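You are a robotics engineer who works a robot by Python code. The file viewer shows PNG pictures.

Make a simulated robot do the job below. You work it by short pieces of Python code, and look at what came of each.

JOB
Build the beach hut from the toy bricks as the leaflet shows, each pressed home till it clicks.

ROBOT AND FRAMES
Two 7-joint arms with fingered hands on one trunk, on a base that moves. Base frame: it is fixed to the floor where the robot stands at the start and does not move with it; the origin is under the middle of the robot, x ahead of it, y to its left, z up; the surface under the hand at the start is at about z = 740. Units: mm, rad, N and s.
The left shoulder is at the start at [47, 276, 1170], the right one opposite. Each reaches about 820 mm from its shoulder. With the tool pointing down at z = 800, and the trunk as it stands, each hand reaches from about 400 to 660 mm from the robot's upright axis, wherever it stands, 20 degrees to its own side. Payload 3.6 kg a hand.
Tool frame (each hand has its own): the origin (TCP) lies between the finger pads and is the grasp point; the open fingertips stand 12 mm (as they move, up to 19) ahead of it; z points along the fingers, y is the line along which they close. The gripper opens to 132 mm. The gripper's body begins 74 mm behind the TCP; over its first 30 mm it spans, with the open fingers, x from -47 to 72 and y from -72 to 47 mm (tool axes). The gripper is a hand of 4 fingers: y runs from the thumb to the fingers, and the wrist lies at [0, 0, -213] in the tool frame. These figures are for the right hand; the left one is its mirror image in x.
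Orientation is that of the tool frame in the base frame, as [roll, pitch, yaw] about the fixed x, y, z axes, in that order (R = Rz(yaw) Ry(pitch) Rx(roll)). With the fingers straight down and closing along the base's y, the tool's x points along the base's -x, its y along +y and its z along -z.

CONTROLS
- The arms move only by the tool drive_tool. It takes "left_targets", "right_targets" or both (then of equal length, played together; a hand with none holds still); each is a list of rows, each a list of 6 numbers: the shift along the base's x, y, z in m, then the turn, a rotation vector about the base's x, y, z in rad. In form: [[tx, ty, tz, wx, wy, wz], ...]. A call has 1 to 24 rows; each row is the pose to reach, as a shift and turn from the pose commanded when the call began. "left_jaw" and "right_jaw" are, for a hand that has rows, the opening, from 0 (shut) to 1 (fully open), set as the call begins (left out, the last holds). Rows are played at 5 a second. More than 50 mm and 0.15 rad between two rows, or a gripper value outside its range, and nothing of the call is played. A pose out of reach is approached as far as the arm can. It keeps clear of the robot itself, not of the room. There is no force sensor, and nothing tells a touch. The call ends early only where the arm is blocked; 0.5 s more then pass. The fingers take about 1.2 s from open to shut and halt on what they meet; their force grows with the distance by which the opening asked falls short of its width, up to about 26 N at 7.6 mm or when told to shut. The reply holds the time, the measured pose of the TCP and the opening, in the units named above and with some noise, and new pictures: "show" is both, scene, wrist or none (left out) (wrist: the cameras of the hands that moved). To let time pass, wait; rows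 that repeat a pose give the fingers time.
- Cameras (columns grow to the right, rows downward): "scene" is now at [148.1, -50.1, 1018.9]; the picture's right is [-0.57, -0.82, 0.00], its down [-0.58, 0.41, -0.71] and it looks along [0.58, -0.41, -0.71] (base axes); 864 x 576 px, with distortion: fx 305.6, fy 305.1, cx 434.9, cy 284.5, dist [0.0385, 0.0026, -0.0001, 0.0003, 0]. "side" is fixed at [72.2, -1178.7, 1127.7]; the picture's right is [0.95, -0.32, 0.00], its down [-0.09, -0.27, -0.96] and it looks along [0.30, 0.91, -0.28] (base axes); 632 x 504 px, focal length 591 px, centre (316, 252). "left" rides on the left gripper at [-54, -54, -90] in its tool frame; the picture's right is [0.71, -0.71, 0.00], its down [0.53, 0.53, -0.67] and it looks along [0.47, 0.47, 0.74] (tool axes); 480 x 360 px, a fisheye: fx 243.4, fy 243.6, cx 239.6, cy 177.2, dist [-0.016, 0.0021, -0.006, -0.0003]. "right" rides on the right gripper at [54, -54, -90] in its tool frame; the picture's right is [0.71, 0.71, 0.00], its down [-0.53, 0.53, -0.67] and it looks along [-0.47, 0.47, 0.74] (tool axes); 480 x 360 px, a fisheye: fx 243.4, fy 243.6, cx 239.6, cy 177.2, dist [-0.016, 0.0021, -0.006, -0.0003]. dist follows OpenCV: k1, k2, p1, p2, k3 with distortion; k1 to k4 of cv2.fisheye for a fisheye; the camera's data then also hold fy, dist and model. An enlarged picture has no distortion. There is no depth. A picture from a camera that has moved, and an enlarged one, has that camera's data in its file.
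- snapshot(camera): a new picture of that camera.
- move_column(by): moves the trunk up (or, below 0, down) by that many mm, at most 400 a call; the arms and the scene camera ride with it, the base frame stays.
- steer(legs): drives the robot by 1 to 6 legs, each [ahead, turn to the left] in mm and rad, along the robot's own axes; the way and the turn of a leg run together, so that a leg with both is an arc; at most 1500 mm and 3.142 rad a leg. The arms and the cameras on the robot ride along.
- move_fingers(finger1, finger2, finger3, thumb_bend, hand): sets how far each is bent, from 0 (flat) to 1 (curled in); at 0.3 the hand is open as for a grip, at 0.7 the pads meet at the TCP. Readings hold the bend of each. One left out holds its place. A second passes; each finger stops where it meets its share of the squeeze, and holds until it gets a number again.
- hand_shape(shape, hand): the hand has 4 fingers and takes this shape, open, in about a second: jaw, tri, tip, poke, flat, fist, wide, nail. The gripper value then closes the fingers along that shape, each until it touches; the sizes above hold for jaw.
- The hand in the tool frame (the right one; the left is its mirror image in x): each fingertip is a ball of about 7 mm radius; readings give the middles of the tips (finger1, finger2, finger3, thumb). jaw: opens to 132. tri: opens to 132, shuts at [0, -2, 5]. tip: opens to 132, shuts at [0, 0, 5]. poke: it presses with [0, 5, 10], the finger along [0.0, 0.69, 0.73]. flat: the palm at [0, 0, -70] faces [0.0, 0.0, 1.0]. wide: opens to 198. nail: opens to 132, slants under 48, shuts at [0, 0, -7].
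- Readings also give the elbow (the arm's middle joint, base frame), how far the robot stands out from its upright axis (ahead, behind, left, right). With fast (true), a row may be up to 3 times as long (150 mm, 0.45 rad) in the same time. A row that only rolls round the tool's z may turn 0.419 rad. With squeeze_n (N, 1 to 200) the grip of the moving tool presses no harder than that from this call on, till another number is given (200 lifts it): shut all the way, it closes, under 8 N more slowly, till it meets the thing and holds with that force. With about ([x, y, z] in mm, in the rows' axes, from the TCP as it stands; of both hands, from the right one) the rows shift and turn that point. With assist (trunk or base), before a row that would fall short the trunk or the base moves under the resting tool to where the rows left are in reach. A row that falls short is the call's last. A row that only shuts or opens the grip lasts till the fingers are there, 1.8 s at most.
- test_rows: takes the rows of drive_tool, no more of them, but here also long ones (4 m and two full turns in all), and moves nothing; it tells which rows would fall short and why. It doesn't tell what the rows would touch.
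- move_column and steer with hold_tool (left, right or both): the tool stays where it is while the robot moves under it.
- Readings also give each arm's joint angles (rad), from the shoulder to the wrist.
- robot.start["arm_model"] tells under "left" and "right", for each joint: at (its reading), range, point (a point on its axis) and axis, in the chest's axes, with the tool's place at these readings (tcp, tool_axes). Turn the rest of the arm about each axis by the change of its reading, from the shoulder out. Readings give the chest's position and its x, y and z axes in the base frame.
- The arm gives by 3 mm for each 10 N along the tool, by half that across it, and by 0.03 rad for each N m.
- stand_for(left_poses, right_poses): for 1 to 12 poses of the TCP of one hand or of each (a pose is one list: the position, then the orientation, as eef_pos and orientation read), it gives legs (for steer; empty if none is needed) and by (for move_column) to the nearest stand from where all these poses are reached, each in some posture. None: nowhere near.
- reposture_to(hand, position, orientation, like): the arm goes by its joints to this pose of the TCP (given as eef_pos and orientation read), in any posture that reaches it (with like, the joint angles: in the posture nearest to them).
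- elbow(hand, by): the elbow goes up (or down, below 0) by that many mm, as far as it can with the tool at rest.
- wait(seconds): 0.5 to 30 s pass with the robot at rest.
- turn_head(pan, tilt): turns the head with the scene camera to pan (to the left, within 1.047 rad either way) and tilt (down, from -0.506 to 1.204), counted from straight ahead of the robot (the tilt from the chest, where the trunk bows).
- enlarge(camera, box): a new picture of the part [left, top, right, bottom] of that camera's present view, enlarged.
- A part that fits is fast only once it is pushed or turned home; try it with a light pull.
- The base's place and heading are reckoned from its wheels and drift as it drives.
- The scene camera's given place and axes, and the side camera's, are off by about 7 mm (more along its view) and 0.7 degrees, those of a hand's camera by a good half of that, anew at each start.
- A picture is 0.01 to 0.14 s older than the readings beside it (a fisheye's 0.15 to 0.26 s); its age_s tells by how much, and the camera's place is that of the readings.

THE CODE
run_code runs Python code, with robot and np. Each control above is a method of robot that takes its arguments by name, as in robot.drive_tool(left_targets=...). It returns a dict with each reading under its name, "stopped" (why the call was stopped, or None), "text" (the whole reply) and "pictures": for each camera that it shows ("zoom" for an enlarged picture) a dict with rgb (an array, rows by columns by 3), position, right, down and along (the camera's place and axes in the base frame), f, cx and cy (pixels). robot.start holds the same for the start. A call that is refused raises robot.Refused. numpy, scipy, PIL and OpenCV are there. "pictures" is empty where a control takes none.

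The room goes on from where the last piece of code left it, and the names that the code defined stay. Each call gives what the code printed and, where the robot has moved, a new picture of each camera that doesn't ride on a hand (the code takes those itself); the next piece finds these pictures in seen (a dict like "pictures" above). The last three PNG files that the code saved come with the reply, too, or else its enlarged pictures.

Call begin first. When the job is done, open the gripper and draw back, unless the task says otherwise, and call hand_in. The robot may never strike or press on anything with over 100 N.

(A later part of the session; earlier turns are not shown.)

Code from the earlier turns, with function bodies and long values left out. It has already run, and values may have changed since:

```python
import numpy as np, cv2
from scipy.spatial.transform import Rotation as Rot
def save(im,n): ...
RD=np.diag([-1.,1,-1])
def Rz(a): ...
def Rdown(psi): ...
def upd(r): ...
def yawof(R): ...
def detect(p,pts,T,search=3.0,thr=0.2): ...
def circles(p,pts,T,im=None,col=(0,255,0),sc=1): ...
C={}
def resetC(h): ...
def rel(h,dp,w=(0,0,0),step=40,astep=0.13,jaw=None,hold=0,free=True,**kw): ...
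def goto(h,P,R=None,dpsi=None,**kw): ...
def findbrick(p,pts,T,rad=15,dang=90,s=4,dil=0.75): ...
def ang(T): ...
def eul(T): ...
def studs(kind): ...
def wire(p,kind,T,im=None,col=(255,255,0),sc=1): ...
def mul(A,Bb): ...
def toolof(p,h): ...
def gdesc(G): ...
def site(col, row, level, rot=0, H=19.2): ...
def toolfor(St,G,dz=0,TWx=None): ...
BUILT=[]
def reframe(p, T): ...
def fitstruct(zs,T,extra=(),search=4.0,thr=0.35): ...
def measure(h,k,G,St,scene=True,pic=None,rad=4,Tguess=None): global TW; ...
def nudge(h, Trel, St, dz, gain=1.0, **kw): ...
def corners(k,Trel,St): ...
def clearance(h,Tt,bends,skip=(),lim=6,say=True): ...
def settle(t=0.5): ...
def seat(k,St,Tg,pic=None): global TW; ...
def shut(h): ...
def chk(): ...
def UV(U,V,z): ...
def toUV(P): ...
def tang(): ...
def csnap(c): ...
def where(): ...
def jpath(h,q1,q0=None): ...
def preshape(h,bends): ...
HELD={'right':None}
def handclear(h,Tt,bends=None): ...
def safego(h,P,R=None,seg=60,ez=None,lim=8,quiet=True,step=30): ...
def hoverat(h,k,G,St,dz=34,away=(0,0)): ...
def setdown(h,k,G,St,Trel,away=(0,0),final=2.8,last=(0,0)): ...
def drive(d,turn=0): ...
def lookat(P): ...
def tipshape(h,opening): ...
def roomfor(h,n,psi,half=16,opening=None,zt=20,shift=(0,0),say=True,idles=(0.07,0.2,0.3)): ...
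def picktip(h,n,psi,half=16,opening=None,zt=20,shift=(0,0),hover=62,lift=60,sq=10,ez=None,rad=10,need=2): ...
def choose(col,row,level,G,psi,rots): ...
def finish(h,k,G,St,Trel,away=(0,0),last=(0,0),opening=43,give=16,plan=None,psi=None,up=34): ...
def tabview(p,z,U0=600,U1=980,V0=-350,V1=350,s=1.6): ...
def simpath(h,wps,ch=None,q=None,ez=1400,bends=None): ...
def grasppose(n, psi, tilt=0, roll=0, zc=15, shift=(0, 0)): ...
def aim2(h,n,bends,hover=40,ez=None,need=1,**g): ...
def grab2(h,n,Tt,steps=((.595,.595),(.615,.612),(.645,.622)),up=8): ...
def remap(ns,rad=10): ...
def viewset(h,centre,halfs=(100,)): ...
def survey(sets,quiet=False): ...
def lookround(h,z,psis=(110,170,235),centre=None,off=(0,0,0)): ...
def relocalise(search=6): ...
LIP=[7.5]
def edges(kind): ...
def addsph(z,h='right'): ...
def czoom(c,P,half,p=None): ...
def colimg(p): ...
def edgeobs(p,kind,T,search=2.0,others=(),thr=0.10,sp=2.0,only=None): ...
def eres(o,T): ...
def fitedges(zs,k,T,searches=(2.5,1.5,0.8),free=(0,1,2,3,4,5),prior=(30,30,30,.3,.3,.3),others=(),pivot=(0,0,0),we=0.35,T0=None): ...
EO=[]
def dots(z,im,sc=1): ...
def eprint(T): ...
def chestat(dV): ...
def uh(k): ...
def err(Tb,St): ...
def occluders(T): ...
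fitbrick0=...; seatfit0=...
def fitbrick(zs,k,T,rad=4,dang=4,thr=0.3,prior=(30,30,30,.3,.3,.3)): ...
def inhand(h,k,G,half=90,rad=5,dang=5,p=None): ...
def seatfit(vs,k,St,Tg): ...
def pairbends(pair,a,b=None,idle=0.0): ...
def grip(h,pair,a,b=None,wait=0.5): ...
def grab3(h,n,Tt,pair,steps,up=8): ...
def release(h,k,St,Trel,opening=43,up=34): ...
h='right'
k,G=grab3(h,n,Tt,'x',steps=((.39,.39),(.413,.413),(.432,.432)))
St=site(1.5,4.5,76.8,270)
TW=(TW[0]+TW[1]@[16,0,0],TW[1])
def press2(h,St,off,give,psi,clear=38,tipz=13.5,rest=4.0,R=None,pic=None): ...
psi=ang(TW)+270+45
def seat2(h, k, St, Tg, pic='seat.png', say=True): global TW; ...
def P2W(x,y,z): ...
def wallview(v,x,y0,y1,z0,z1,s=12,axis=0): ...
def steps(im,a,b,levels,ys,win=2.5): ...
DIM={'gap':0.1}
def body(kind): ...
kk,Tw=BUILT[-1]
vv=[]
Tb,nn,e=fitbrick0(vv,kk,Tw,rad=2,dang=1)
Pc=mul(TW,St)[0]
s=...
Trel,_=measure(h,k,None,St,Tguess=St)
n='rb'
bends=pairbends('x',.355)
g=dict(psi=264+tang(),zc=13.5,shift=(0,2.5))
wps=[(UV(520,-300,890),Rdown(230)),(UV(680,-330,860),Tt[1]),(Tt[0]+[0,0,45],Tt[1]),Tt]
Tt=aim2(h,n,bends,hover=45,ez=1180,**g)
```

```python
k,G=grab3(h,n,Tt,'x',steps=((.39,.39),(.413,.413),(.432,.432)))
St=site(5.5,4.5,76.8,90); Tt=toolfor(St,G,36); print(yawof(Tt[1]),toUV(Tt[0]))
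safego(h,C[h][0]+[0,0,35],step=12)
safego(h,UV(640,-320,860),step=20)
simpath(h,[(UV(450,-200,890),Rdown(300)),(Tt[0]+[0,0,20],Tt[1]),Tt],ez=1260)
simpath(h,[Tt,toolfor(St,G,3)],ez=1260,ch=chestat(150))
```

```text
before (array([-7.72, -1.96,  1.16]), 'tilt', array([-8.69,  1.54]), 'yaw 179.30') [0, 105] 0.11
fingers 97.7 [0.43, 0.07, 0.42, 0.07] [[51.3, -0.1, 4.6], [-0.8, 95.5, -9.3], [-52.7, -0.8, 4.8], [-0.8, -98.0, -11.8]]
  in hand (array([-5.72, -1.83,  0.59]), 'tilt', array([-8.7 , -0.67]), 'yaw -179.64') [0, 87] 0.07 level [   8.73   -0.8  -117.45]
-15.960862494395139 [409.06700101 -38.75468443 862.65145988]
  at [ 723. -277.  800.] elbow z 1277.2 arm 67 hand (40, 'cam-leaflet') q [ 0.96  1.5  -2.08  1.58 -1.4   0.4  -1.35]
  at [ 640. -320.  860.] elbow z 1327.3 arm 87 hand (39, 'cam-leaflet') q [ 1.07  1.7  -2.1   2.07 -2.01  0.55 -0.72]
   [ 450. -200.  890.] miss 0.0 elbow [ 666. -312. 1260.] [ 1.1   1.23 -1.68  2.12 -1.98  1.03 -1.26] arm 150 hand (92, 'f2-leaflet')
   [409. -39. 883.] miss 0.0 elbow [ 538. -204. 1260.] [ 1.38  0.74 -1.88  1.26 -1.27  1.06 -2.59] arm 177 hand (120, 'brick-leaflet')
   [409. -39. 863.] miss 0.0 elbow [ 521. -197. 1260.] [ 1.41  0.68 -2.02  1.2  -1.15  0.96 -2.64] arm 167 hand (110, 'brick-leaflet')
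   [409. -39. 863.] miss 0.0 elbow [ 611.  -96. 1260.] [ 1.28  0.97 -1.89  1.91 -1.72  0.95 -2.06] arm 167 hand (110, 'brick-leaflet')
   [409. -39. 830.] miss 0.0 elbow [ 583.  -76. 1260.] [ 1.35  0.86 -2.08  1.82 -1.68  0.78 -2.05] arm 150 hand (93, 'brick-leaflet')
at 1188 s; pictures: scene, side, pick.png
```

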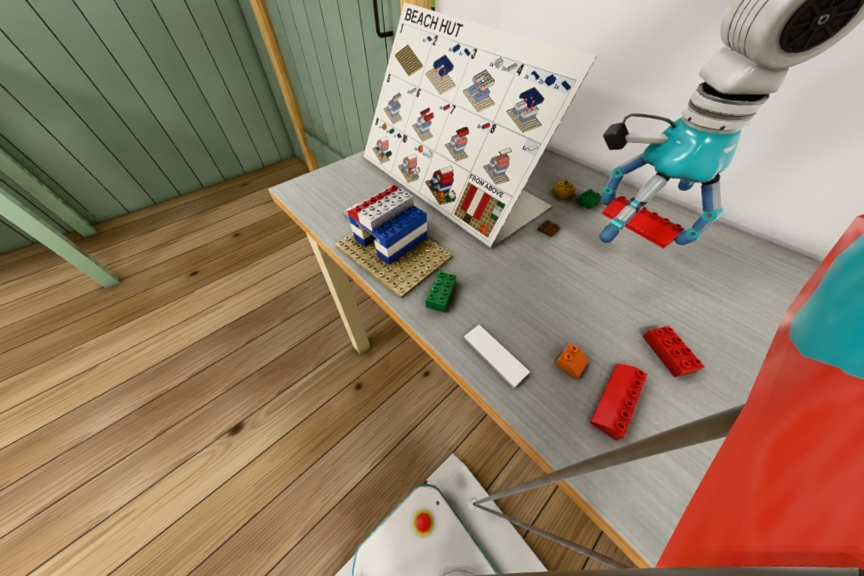

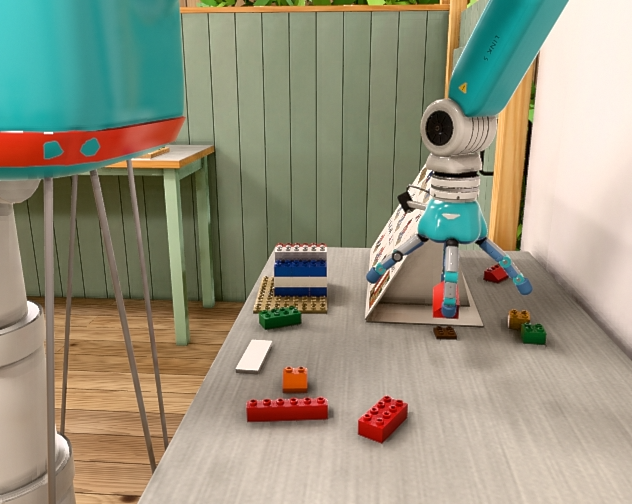

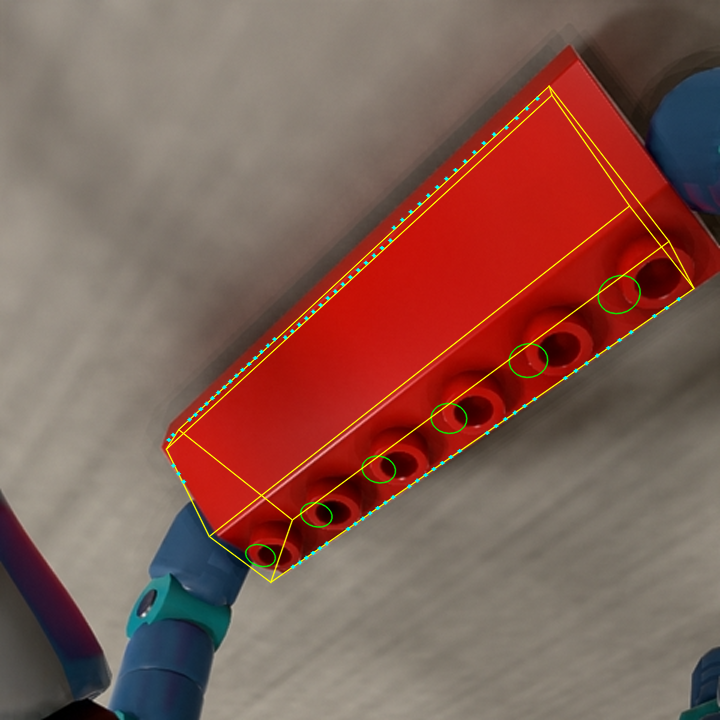

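```python
settle()
G0=(np.array([0,-2,-4.5]),RD@np.eye(3)); print(gdesc(G0))
G0=(G0[0],RD if (RD[:,1]@G[1][:,1])>0 else RD@Rz(180)); print(gdesc(G0))
p=csnap(h); T=mul(toolof(p,h),G0); z=czoom(h,T[0]-[0,0,10],100,p); T=mul(toolof(z,h),G0)
T1,scv=findbrick(z,studs(k),T,rad=5,dang=5,dil=1.2); print(scv,(T1[0]-T[0]).round(1),ang(T1)-ang(T))
print([(d[0],round(d[2],2),d[3].round(1)) for d in detect(z,studs(k),T,3,0.0)])
z2=dict(z); z2['g']=2.5*np.log(z['rgb'][...,0].astype(np.float32)+25)
print([(d[0],round(d[2],2),d[3].round(1)) for d in detect(z2,studs(k),T,3,0.0)])
T1,scv=findbrick(z2,studs(k),T,rad=5,dang=5,dil=1.2); print(scv,(T1[0]-T[0]).round(1),ang(T1)-ang(T))
save(wire(z,k,T,circles(z,studs(k),T,sc=2),sc=2),'e.png')
```

```text
(array([ 0. , -2. , -4.5]), 'tilt', array([0., 0.]), 'yaw 180.00')
(array([ 0. , -2. , -4.5]), 'tilt', array([0., 0.]), 'yaw 180.00')
0.614659 [-0.9  0.5  0. ] 0.0
[(0, 0.62, array([-0., -1.])), (1, 0.64, array([-0.1, -1. ])), (2, 0.62, array([-0., -1.])), (3, 0.63, array([-0. , -0.9])), (4, 0.67, array([ 0. , -0.9])), (5, 0.55, array([ 0.1, -0.8]))]
[(0, 0.76, array([ 0. , -1.2])), (1, 0.77, array([-0. , -1.1])), (2, 0.77, array([-0.1, -1. ])), (3, 0.77, array([-0., -1.])), (4, 0.8, array([ 0., -1.])), (5, 0.67, array([ 0.1, -0.9]))]
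0.75519824 [-0.9  0.5  0. ] 0.0
at 1188 s; pictures: scene, side, e.png
```

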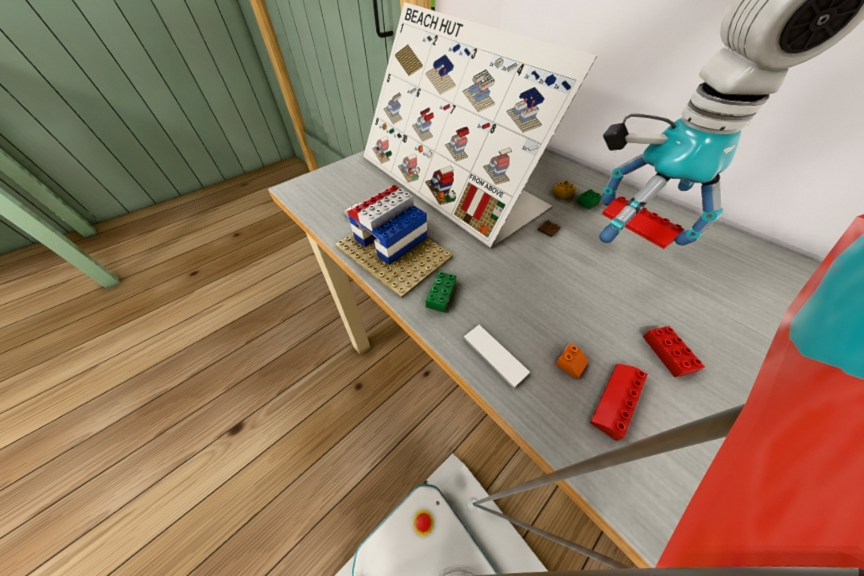

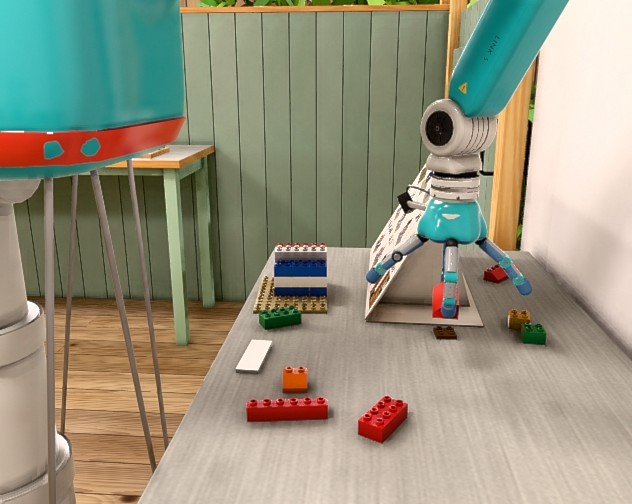

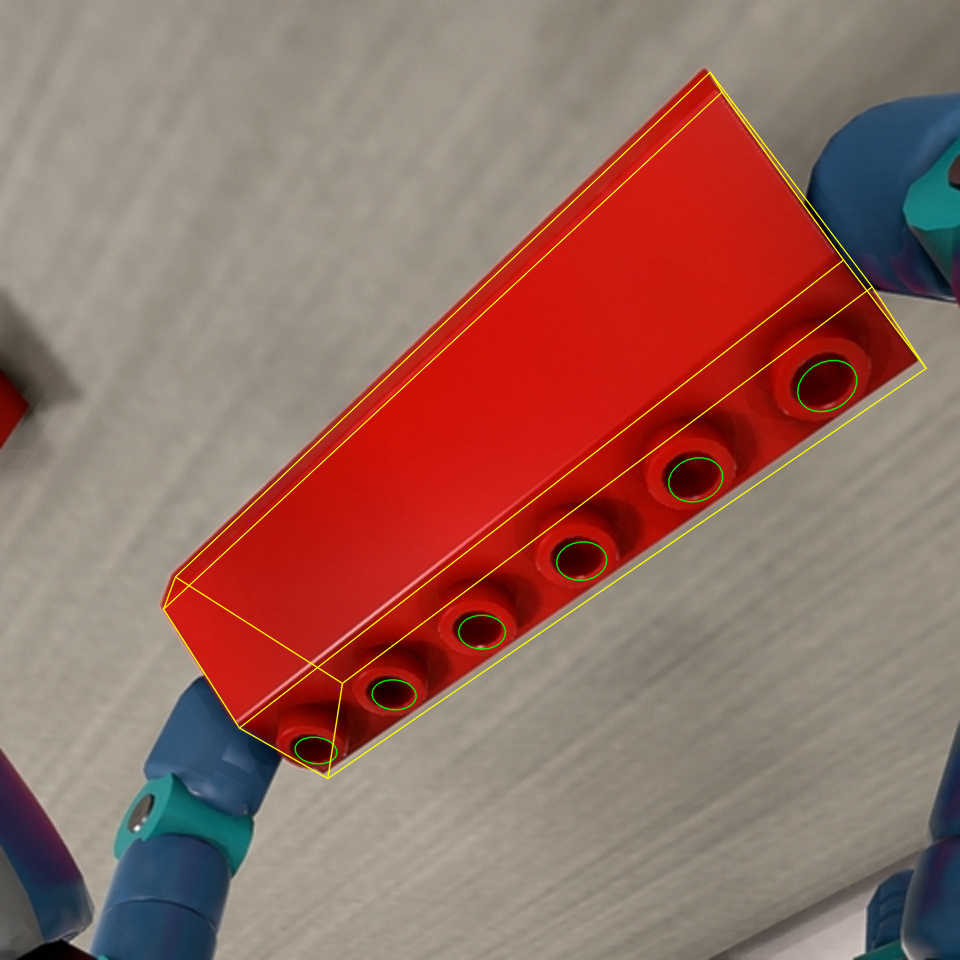

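```python
s=open('lib21.py').read().replace("axis=1)[:,None]/p['f']).ravel())\n            return","axis=1)[:,None]/p['f']).ravel()*2.0)\n            return"); open('lib21.py','w').write(s); exec(s)
src=r'''
def rollscan(zs,k,T,others,span=6):
    best=(-1,); pv=np.array([0,8,0.])
    for a in np.arange(-span,span+.1,1.0):
        R=T[1]@Rot.from_euler('x',a,degrees=True).as_matrix(); Ta=(T[0]+T[1]@pv-R@pv,R)
        sc=sum((o['w']*np.exp(-o['off']**2/(2*0.25**2))).sum() for o in (edgeobs(z,k,Ta,0.6,others,sp=4.0) for z in zs) if o is not None)*(1-0.002*a*a)
        if sc>best[0]: best=(sc,Ta)
    return best[1]
def fitbrick(zs,k,T,rad=4,dang=4,thr=0.3,prior=(30,30,30,.3,.3,.3)):
    if k[0] not in 'st': return fitbrick0(zs,k,T,rad,dang,thr,prior)
    oc=occluders(T)
    if k[0]=='s':
        T,n,e=fitbrick0(zs,k,T,rad,dang,0.25,(5,5,5,.012,.012,.05)); T=rollscan(zs,k,T,oc); ss=(0.9,0.7)
    else: ss=(rad,2.5,1.5,0.8)
    return fitedges(zs,k,T,searches=ss,others=oc,prior=(10,10,10,.1,.1,.1))
def seatfit(vs,k,St,Tg):
    if k[0] not in 'st': return seatfit0(vs,k,St,Tg)
    u=np.array([0,0,-uh(k)]); best=(-1,)
    for dz in np.arange(0,4.3,0.6):
        T=(St[0]+[0,0,dz],St[1])
        T,n,e=fitedges(vs,k,T,searches=(1.2,0.8),free=(2,3,4),prior=(9,9,9,.2,.2,.2),others=list(BUILT),pivot=u,T0=St)
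        sc=sum((o['w']*np.exp(-eres(o,T)**2/(2*0.25**2))).sum() for o in EO)+(8*sum(n[:len(vs)]) if k[0]=='s' else 0)
        if sc>best[0]: best=(sc,T,n,float(np.median(e)),list(EO))
    EO[:]=best[4]; return best[1:4]
'''
open('lib26.py','w').write(src); exec(src)
G,z,Tb,nn,e=inhand(h,k,G0); print(gdesc(G),nn,e,eul(Tb)); eprint(Tb); HELD[h]=(k,G)
Tt=toolfor(St,G,36)
safego(h,UV(450,-200,890),Rdown(300),step=25)
safego(h,UV(420,-90,890),Rdown(320),step=25)
drive(150); lookat(UV(430,-60,760)); relocalise()
Trel,G=hoverat(h,k,G,St,dz=34,away=(4,0)); eprint(Trel)
```

```text
(array([-0.04, -2.87, -4.22]), 'tilt', array([-0.97, -0.24]), 'yaw -179.99') [6, 122] [0.27812189] [   0.93   -0.36 -117.11]
    right {0: (46, 0.01), 2: (23, -0.45), 4: (46, -0.27), 13: (5, -0.24), 14: (2, -0.09)}
  at [ 450. -200.  890.] elbow z 1295.7 arm 100 hand (35, 'f2-leaflet') q [ 1.31  1.2  -1.94  2.13 -1.97  0.89 -1.18]
  at [420. -90. 890.] elbow z 1280.9 arm 157 hand (97, 'f2-leaflet') q [ 1.37  0.96 -1.86  1.71 -1.64  0.92 -1.8 ]
base UV [ 134. -369.] heading 88.0
[420. -90. 890.] elbow [ 647. -131. 1278.] 172
  drift at plate [0.5 0.7 0. ] 0.04 60 0.05 z 749.7
base UV [ 134. -370.] heading 87.9
  at [415. -42. 889.] elbow z 1293.4 arm 176 hand (120, 'f3-leaflet') q [ 1.37  1.06 -1.96  2.09 -1.92  0.9  -1.86]
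  at [415. -41. 856.] elbow z 1267.1 arm 159 hand (106, 'f3-leaflet') q [ 1.3   1.01 -1.97  2.01 -1.98  0.87 -1.85]
  off [ 2.4  -0.25 32.82] deg [-0.14 -0.87  0.05] | hand 36/0.07 scene 54/0.04 brick [6, 5, 116, 123] 0.15
  in hand (array([-0.44, -2.49, -3.51]), 'tilt', array([ 0.04, -0.35]), 'yaw 179.98')
fingers 97.7 [0.43, 0.08, 0.42, 0.07] [[51.3, -0.1, 4.6], [-0.8, 95.5, -9.3], [-52.4, -0.1, 4.4], [-0.8, -98.0, -11.8]]
  clearance {'f1': (6.7, 'built10'), 'f3': (6.9, 'built10')}
    right {0: (42, -0.01), 2: (23, -0.06), 4: (44, -0.01), 13: (5, -0.33), 14: (2, -0.2)}
    scene {0: (46, 0.01), 2: (14, -0.48), 4: (45, -0.18), 5: (6, 0.38), 8: (3, 0.06), 9: (2, 0.36), 13: (5, -0.46), 14: (2, 0.04)}
at 1202 s; pictures: scene, side, place.png
```

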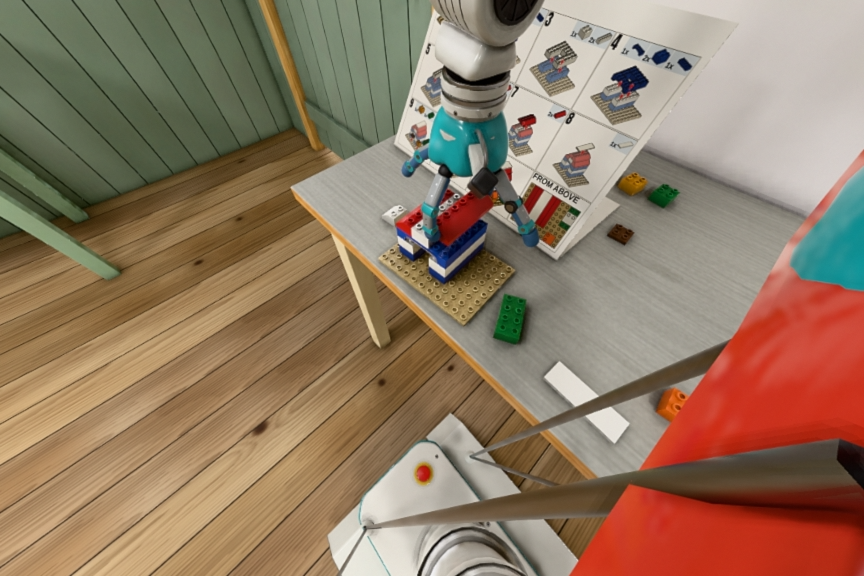

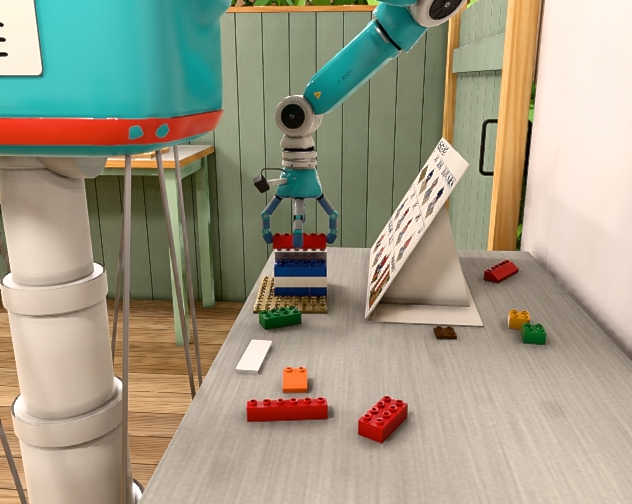

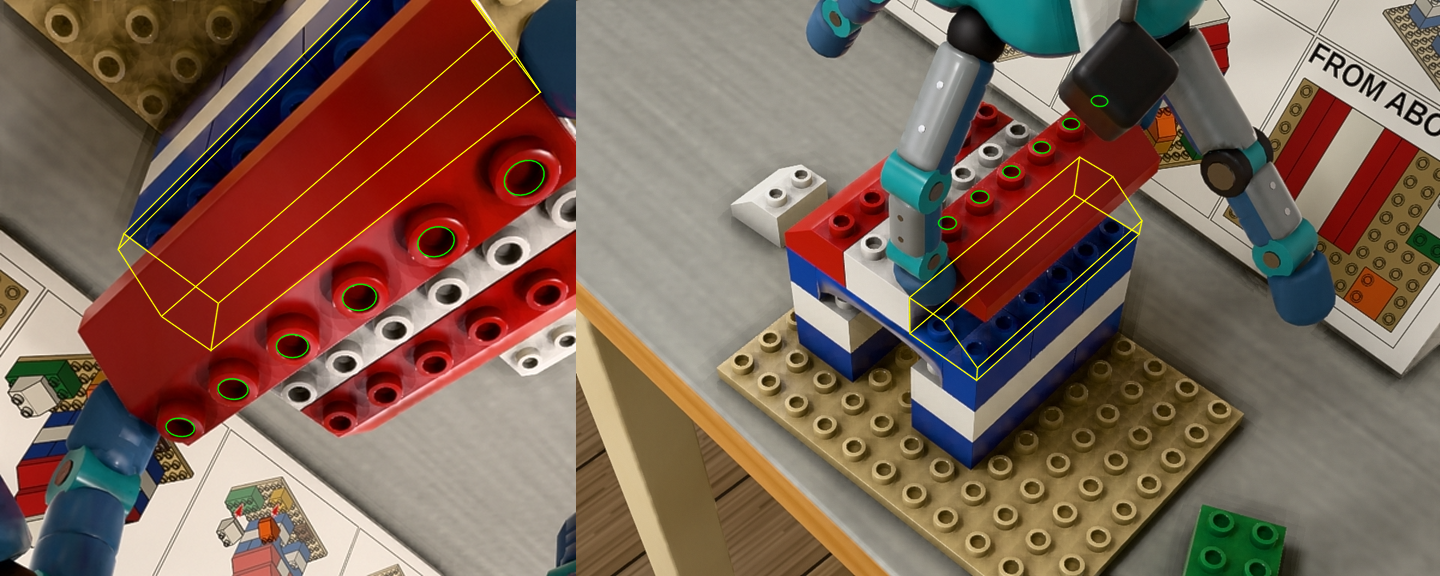

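```python
nudge(h,Trel,(St[0]+[2.5,0,0],St[1]),20); Trel,G=measure(h,k,G,St); print(gdesc(G))
Trel,G,ok=setdown(h,k,G,St,Trel,away=(1.5,0),last=(0.3,0)); print(ok,gdesc(G)); eprint(Trel)
if ok:
    Trel,ok=release(h,k,St,Trel,opening=108,up=30); print(ok); eprint(Trel)
```

```text
off [ 3.37 -1.3  22.14] deg [-0.31 -0.04 -0.3 ] | hand 42/0.09 scene 48/0.04 brick [6, 5, 115, 126] 0.06
(array([ 0.11, -2.86, -4.57]), 'tilt', array([-0.  , -0.01]), 'yaw 179.83')
  off [0.97 1.15 8.38] deg [0.52 0.13 0.09] | hand 46/0.09 scene 51/0.05 brick [6, 4, 115, 128] 0.06
  off [0.51 0.38 7.86] deg [-0.04 -0.39  0.01] | hand 41/0.10 scene 52/0.05 brick [6, 4, 115, 128] 0.05
  off [0.44 0.79 3.12] deg [-0.06  0.67  0.04] | hand 45/0.07 scene 50/0.04 brick [6, 4, 117, 130] 0.05
  off [ 0.01 -0.06  3.37] deg [-0.28  0.17  0.08] | hand 43/0.08 scene 51/0.04 brick [6, 4, 116, 129] 0.04
True (array([-0.14, -2.99, -4.78]), 'tilt', array([-0.38, -0.03]), 'yaw 179.91')
    right {0: (42, 0.01), 2: (23, -0.34), 4: (43, 0.02), 13: (6, -0.22), 14: (2, -0.37)}
    scene {0: (46, -0.04), 2: (21, -0.35), 4: (46, -0.03), 5: (6, 0.17), 8: (3, -0.03), 9: (2, 0.38), 13: (3, -0.22), 14: (2, -0.3)}
  off [-0.27  0.31  2.58] deg [-0.18  0.37  0.01] | hand 73/0.06 scene 53/0.04 brick [6, 6, 89, 150] 0.08
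  corners {'RF': 2.65, 'LF': 2.76, 'RB': 2.4, 'LB': 2.5}
True
    right {0: (1, -0.06), 2: (31, -0.17), 4: (46, 0.0), 12: (1, -0.01), 13: (8, -0.01), 14: (2, -0.16)}
    scene {0: (46, 0.07), 2: (23, -0.16), 4: (44, 0.07), 5: (14, 0.02), 6: (1, 0.2), 7: (1, 0.6), 8: (8, 0.22), 9: (2, 0.46), 12: (1, 0.12), 13: (8, -0.09), 14: (2, -0.27)}
at 1211 s; pictures: scene, side, place.png
```

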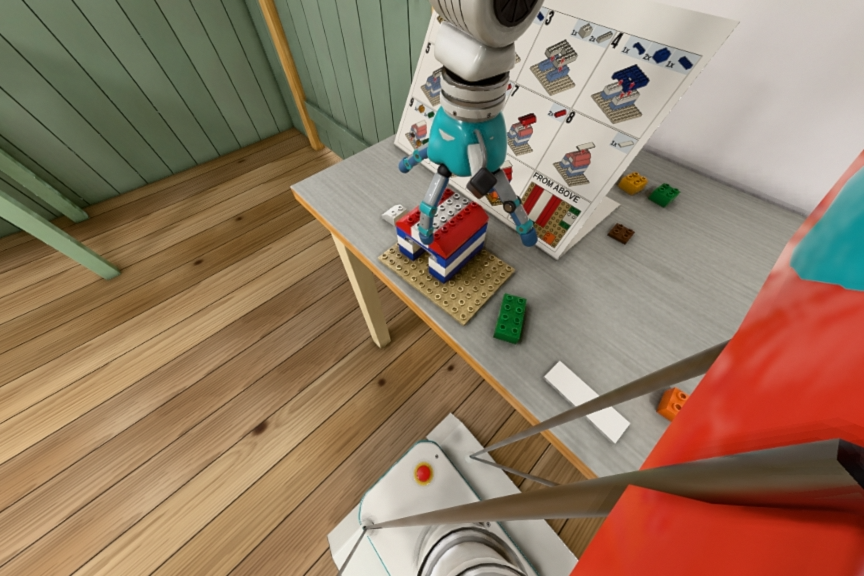

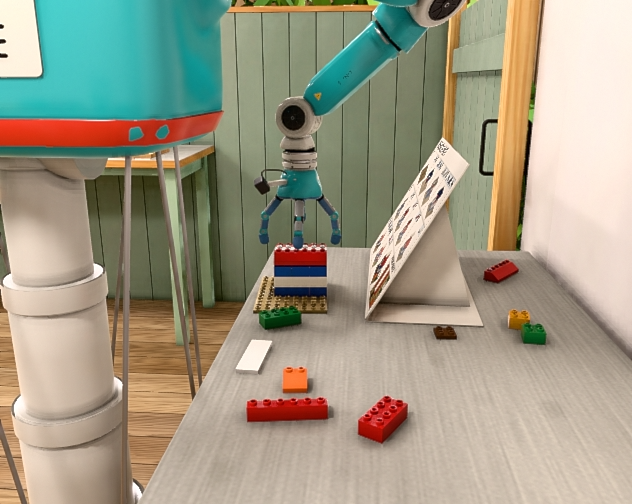

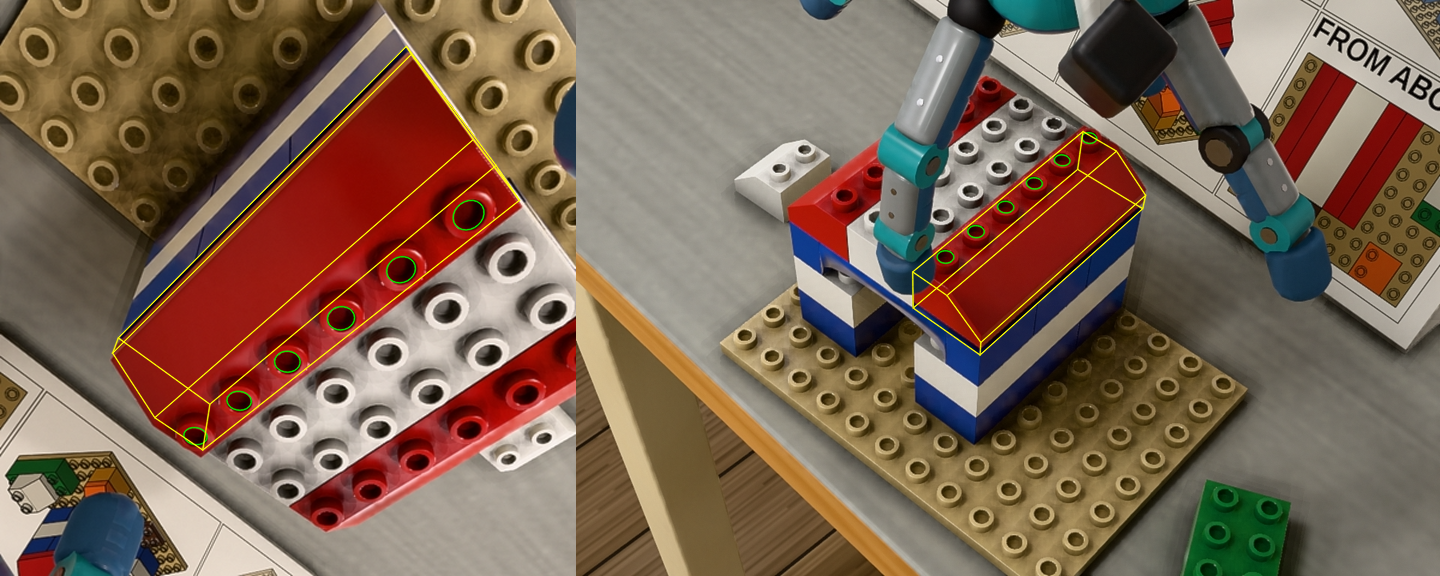

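```python
rel(h,[0,0,22]); shut(h); psi=ang(TW)+270+45
Pc=mul(TW,St)[0]; safego(h,Pc+[0,0,48],Rdown(psi))
press2(h,St,(-2,8),14,psi,tipz=14)
Trel,c=seat(k,St,Trel)
press2(h,St,(-1.5,-24),15.5,psi,tipz=14,rest=2)
press2(h,St,(-1.5,24),15.5,psi,tipz=14,rest=1)
goto(h,Pc+[0,0,55]); rel(h,[0,0,0],jaw=1.0); safego(h,Pc+TW[1]@[5,0,48],Rdown(psi)); settle()
Trel,c=seat2(h,k,St,St)
```

```text
at [415. -40. 874.] elbow z 1230.8 arm 144 hand (147, 'f2-leaflet') q [ 1.04  1.09 -1.6   2.06 -2.02  1.11  0.4 ]
  press (-2, 8) tcp over studs by give [(0, 17.8), (4, 16.7), (8, 15.6), (14, 12.7)] side [-2.4  1.6]
  corners {'RF': 0.44, 'LF': -0.0, 'RB': -0.07, 'LB': -0.51} | scene 57 brick [5, 158] 0.11 plate [ 364.6 -180.6] -106.25
  press (-1.5, -24) tcp over studs by give [(0, 14.5), (4, 14.2), (8, 12.7), (15.5, 12.5)] side [-1.1 -1. ]
  press (-1.5, 24) tcp over studs by give [(0, 15.3), (4, 13.6), (8, 12.7), (15.5, 12.2)] side [-1.9  0.3]
  at [415. -45. 874.] elbow z 1230.7 arm 143 hand (111, 'f2-leaflet') q [ 1.03  1.09 -1.6   2.07 -2.03  1.11  0.41]
  corners {'RF': 0.24, 'LF': -0.07, 'RB': 0.36, 'LB': 0.05} | scene 61 hand 39 brick [5, 6, 104, 74] 0.10
    scene {0: (19, 0.11), 2: (23, -0.1), 4: (21, -0.03), 5: (14, -0.02), 6: (8, -0.07), 7: (6, -0.15), 8: (8, -0.24), 9: (2, 0.31), 13: (1, -0.34), 14: (2, -0.38)}
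    right {4: (46, 0.04), 7: (6, 0.23), 8: (8, 0.18), 12: (6, -0.22), 13: (8, -0.19)}
at 1251 s; pictures: scene, side, seat.png
```

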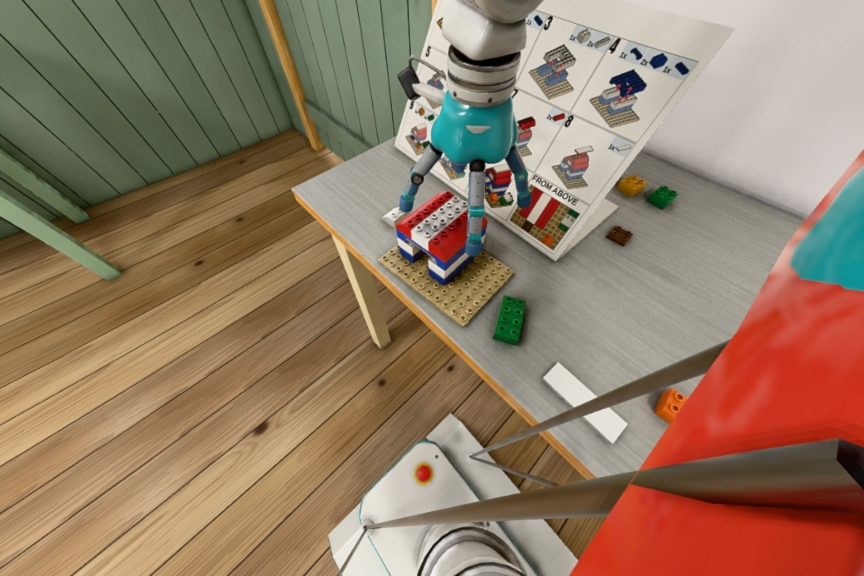

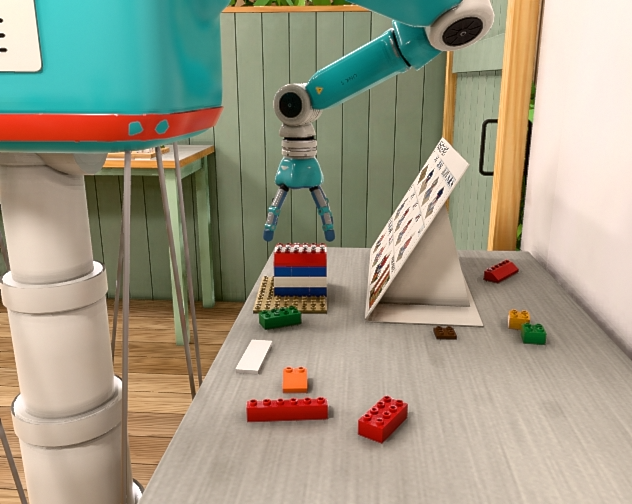

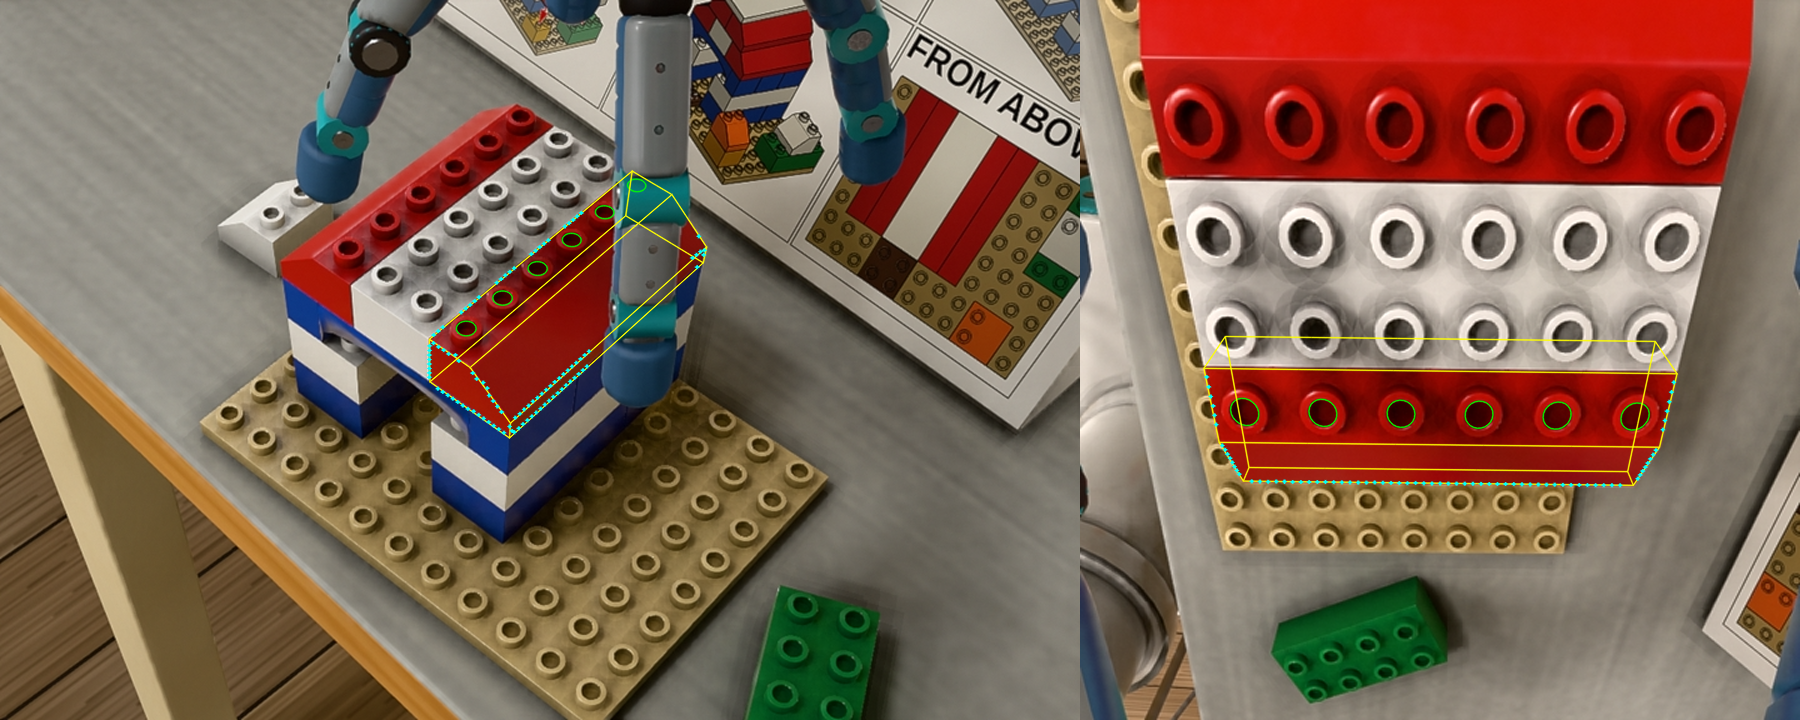

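```python
safego(h,P2W(60,16,125),Rdown(300)); safego(h,P2W(110,16,110),Rdown(ang(TW)+270+225)); 
P=P2W(112,16,62); clearance(h,(P,C[h][1]),[.3]*4,lim=20); safego(h,P,step=15); settle()
zs=viewset(h,P2W(24,16,35)); Tp,n2,e2=fitstruct(zs,TW,[(k,St)]); print(n2,e2)
v=reframe(czoom(h,P2W(24,16,35),75),Tp); im,a,b=wallview(v,23.8,-38,70,-8,66)
print(steps(im,a,b,[-3.85,15.35,34.55,53.75,60.75],[-24,0,24,56])); save(im,'wall.png')
z=czoom('side',P2W(24,16,45),45); save(z['rgb'],'v.png')
```

```text
at [419. -92. 875.] elbow z 1264.8 arm 153 hand (95, 'f2-leaflet') q [ 1.25  1.13 -1.93  2.24 -2.14  0.97 -0.95]
  at [ 423. -142.  859.] elbow z 1273.8 arm 153 hand (88, 'f3-leaflet') q [ 1.33  1.05 -2.2   2.33 -2.38  0.87 -2.21]
  clearance ok, least 29
  at [ 423. -144.  811.] elbow z 1235.4 arm 129 hand (80, 'f3-leaflet') q [ 1.21  0.98 -2.19  2.2  -2.47  0.84 -2.18]
67 0.06287521713805837
{-3.85: [0.36, 0.27, 0.49, 0.36], 15.35: [-0.01, 0.01, 0.02, 0.03], 34.55: [-0.0, 0.12, -0.06, -0.04], 53.75: [0.37, 0.43, 0.43, 0.48], 60.75: [0.88, 0.88, 1.0, 1.05]}
at 1262 s; pictures: scene, side, wall.png, v.png
```

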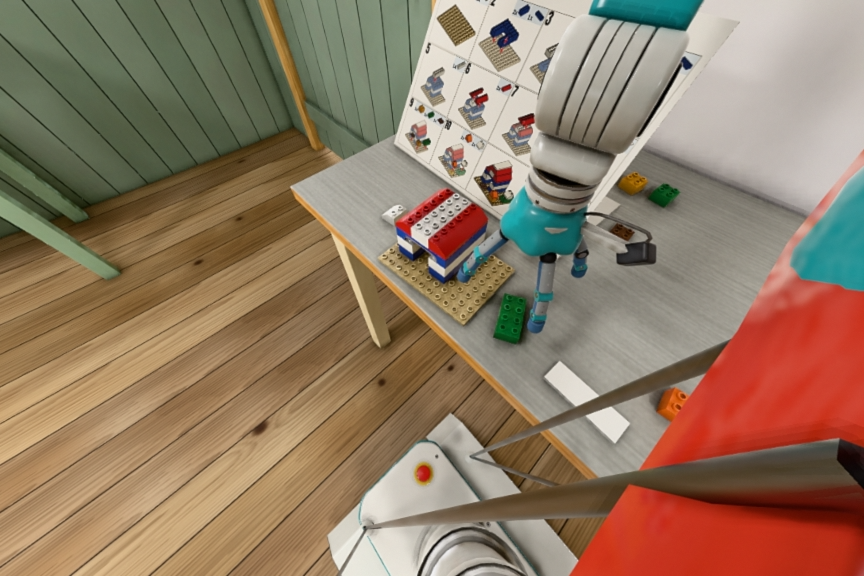

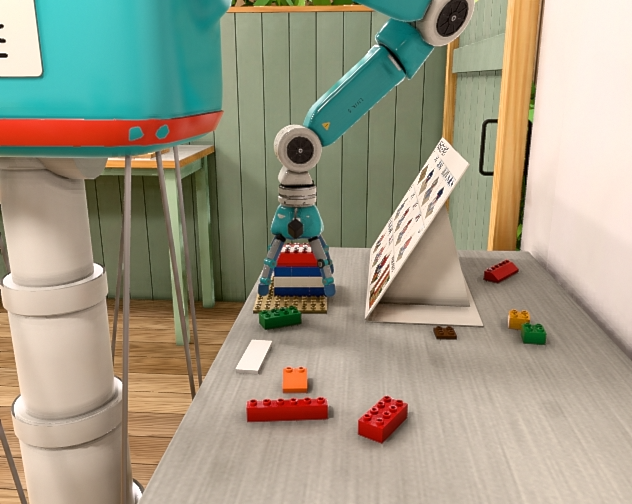

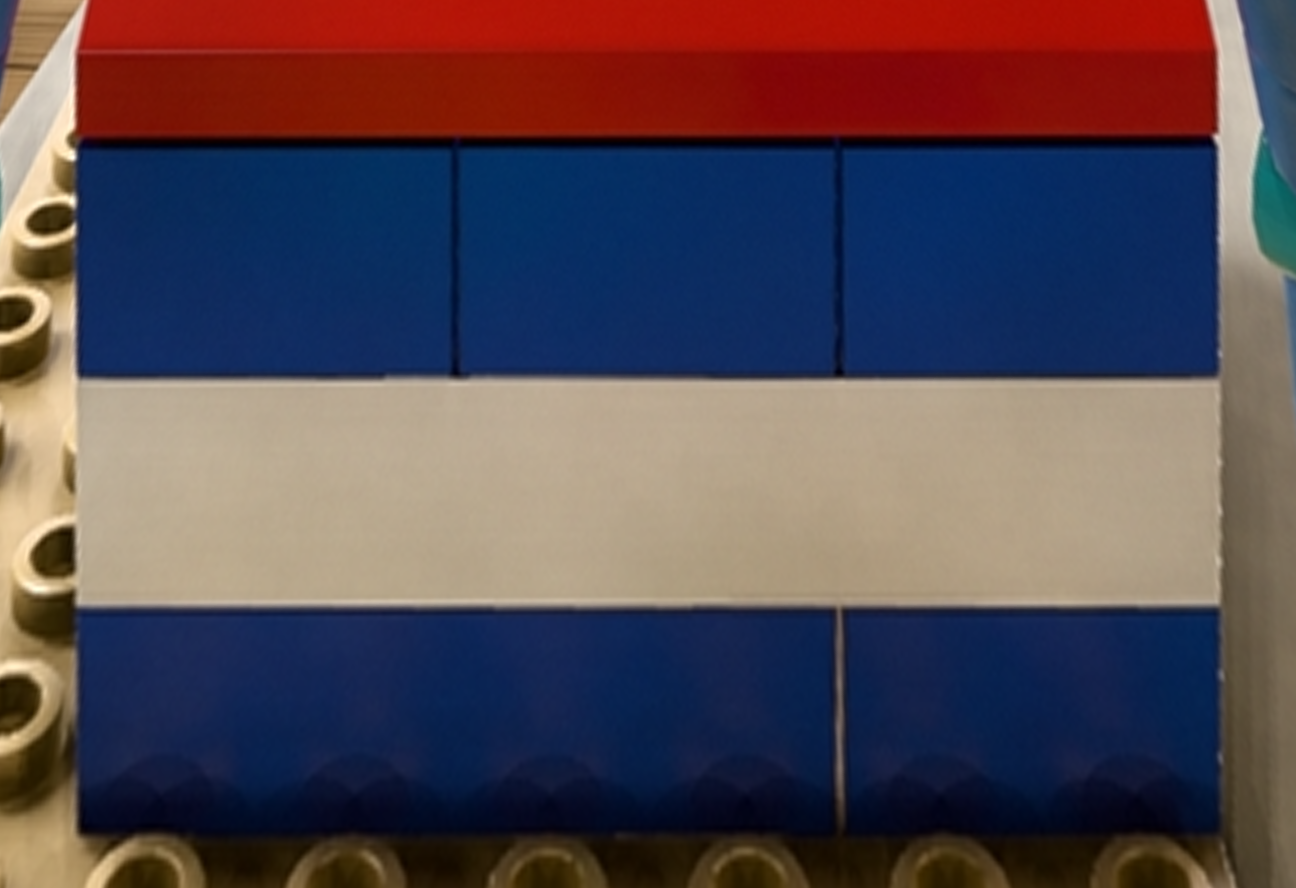

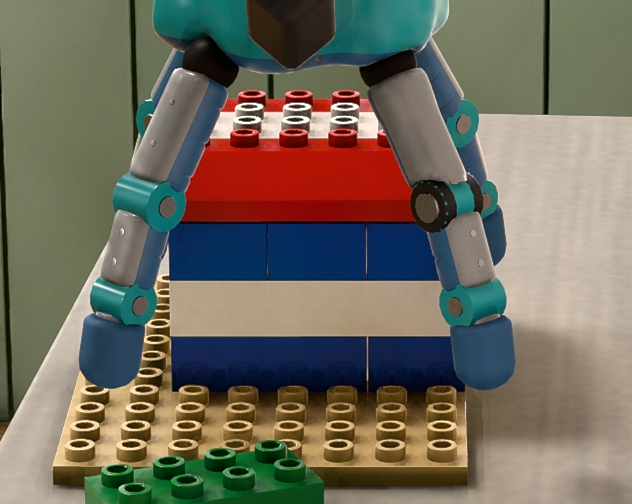

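```python
src=r'''
def gapview(x,lv,side,name='wall.png',go=True,dist=88,dz=8):
    # low look at the joint at height lv in the wall plane x; side +1 from the right, -1 from the left
    if go:
        ps=ang(TW)+270+(225 if side>0 else 45)
        rel(h,[0,0,0],jaw=1.0); top=max(C[h][0][2],P2W(0,0,max(T[0][2] for _,T in BUILT)+50)[2])
        safego(h,[*C[h][0][:2],top]); P=P2W(x+side*dist,16,lv+dz)
        d=(ps-yawof(C[h][1]))%360
        if side>0 and 120<d<240: safego(h,[*((P+C[h][0])/2)[:2],top],Rdown(ps-d/2))
        if side<0 and 120<d<240: safego(h,[*((P+C[h][0])/2)[:2],top],Rdown(ps+(360-d)/2))
        safego(h,[*P[:2],top],Rdown(ps))
        assert min(v[0] for v in clearance(h,(P,Rdown(ps)),[.3]*4,say=False).values())>8
        safego(h,P,step=15); settle()
    zs=viewset(h,P2W(x,16,lv-15)); Tp,n2,e2=fitstruct(zs,TW,[(k,St)])
    v=reframe(czoom(h,P2W(x,16,lv-8),70),Tp); im,a,b=wallview(v,x,-38,70,lv-24,lv+14)
    print('  ',n2,steps(im,a,b,[lv-19.2,lv,lv+7],[-24,0,24,56])); save(im,name); return im
'''
open('lib27.py','w').write(src); exec(src)
safego(h,P2W(112,16,130)); shut(h); psi=ang(TW)+270+135
safego(h,P2W(10,16,130),Rdown(psi))
press2(h,St,(1,8),16,psi,tipz=13.5,rest=1,pic='pr.png')
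Trel,c=seat(k,St,Trel)
z=czoom('side',P2W(24,16,54),40); save(cv2.resize(z['rgb'],None,fx=2,fy=2,interpolation=cv2.INTER_CUBIC),'v.png')
```

```text
at [ 423. -144.  880.] elbow z 1281.5 arm 146 hand (83, 'f3-leaflet') q [ 1.33  1.13 -2.14  2.4  -2.33  0.93 -2.27]
  at [415. -42. 880.] elbow z 1252.0 arm 165 hand (144, 'f3-leaflet') q [ 1.18  1.08 -1.75  2.07 -1.98  1.03 -1.12]
  press (1, 8) tcp over studs by give [(0, 15.1), (4, 14.7), (8, 14.5), (16, 14.0)] side [-0.7  0.6]
  corners {'RF': 0.31, 'LF': -0.11, 'RB': -0.07, 'LB': -0.49} | scene 57 brick [4, 159] 0.11 plate [ 364.4 -180.3] -106.23
at 1283 s; pictures: scene, side, pr.png, v.png
```

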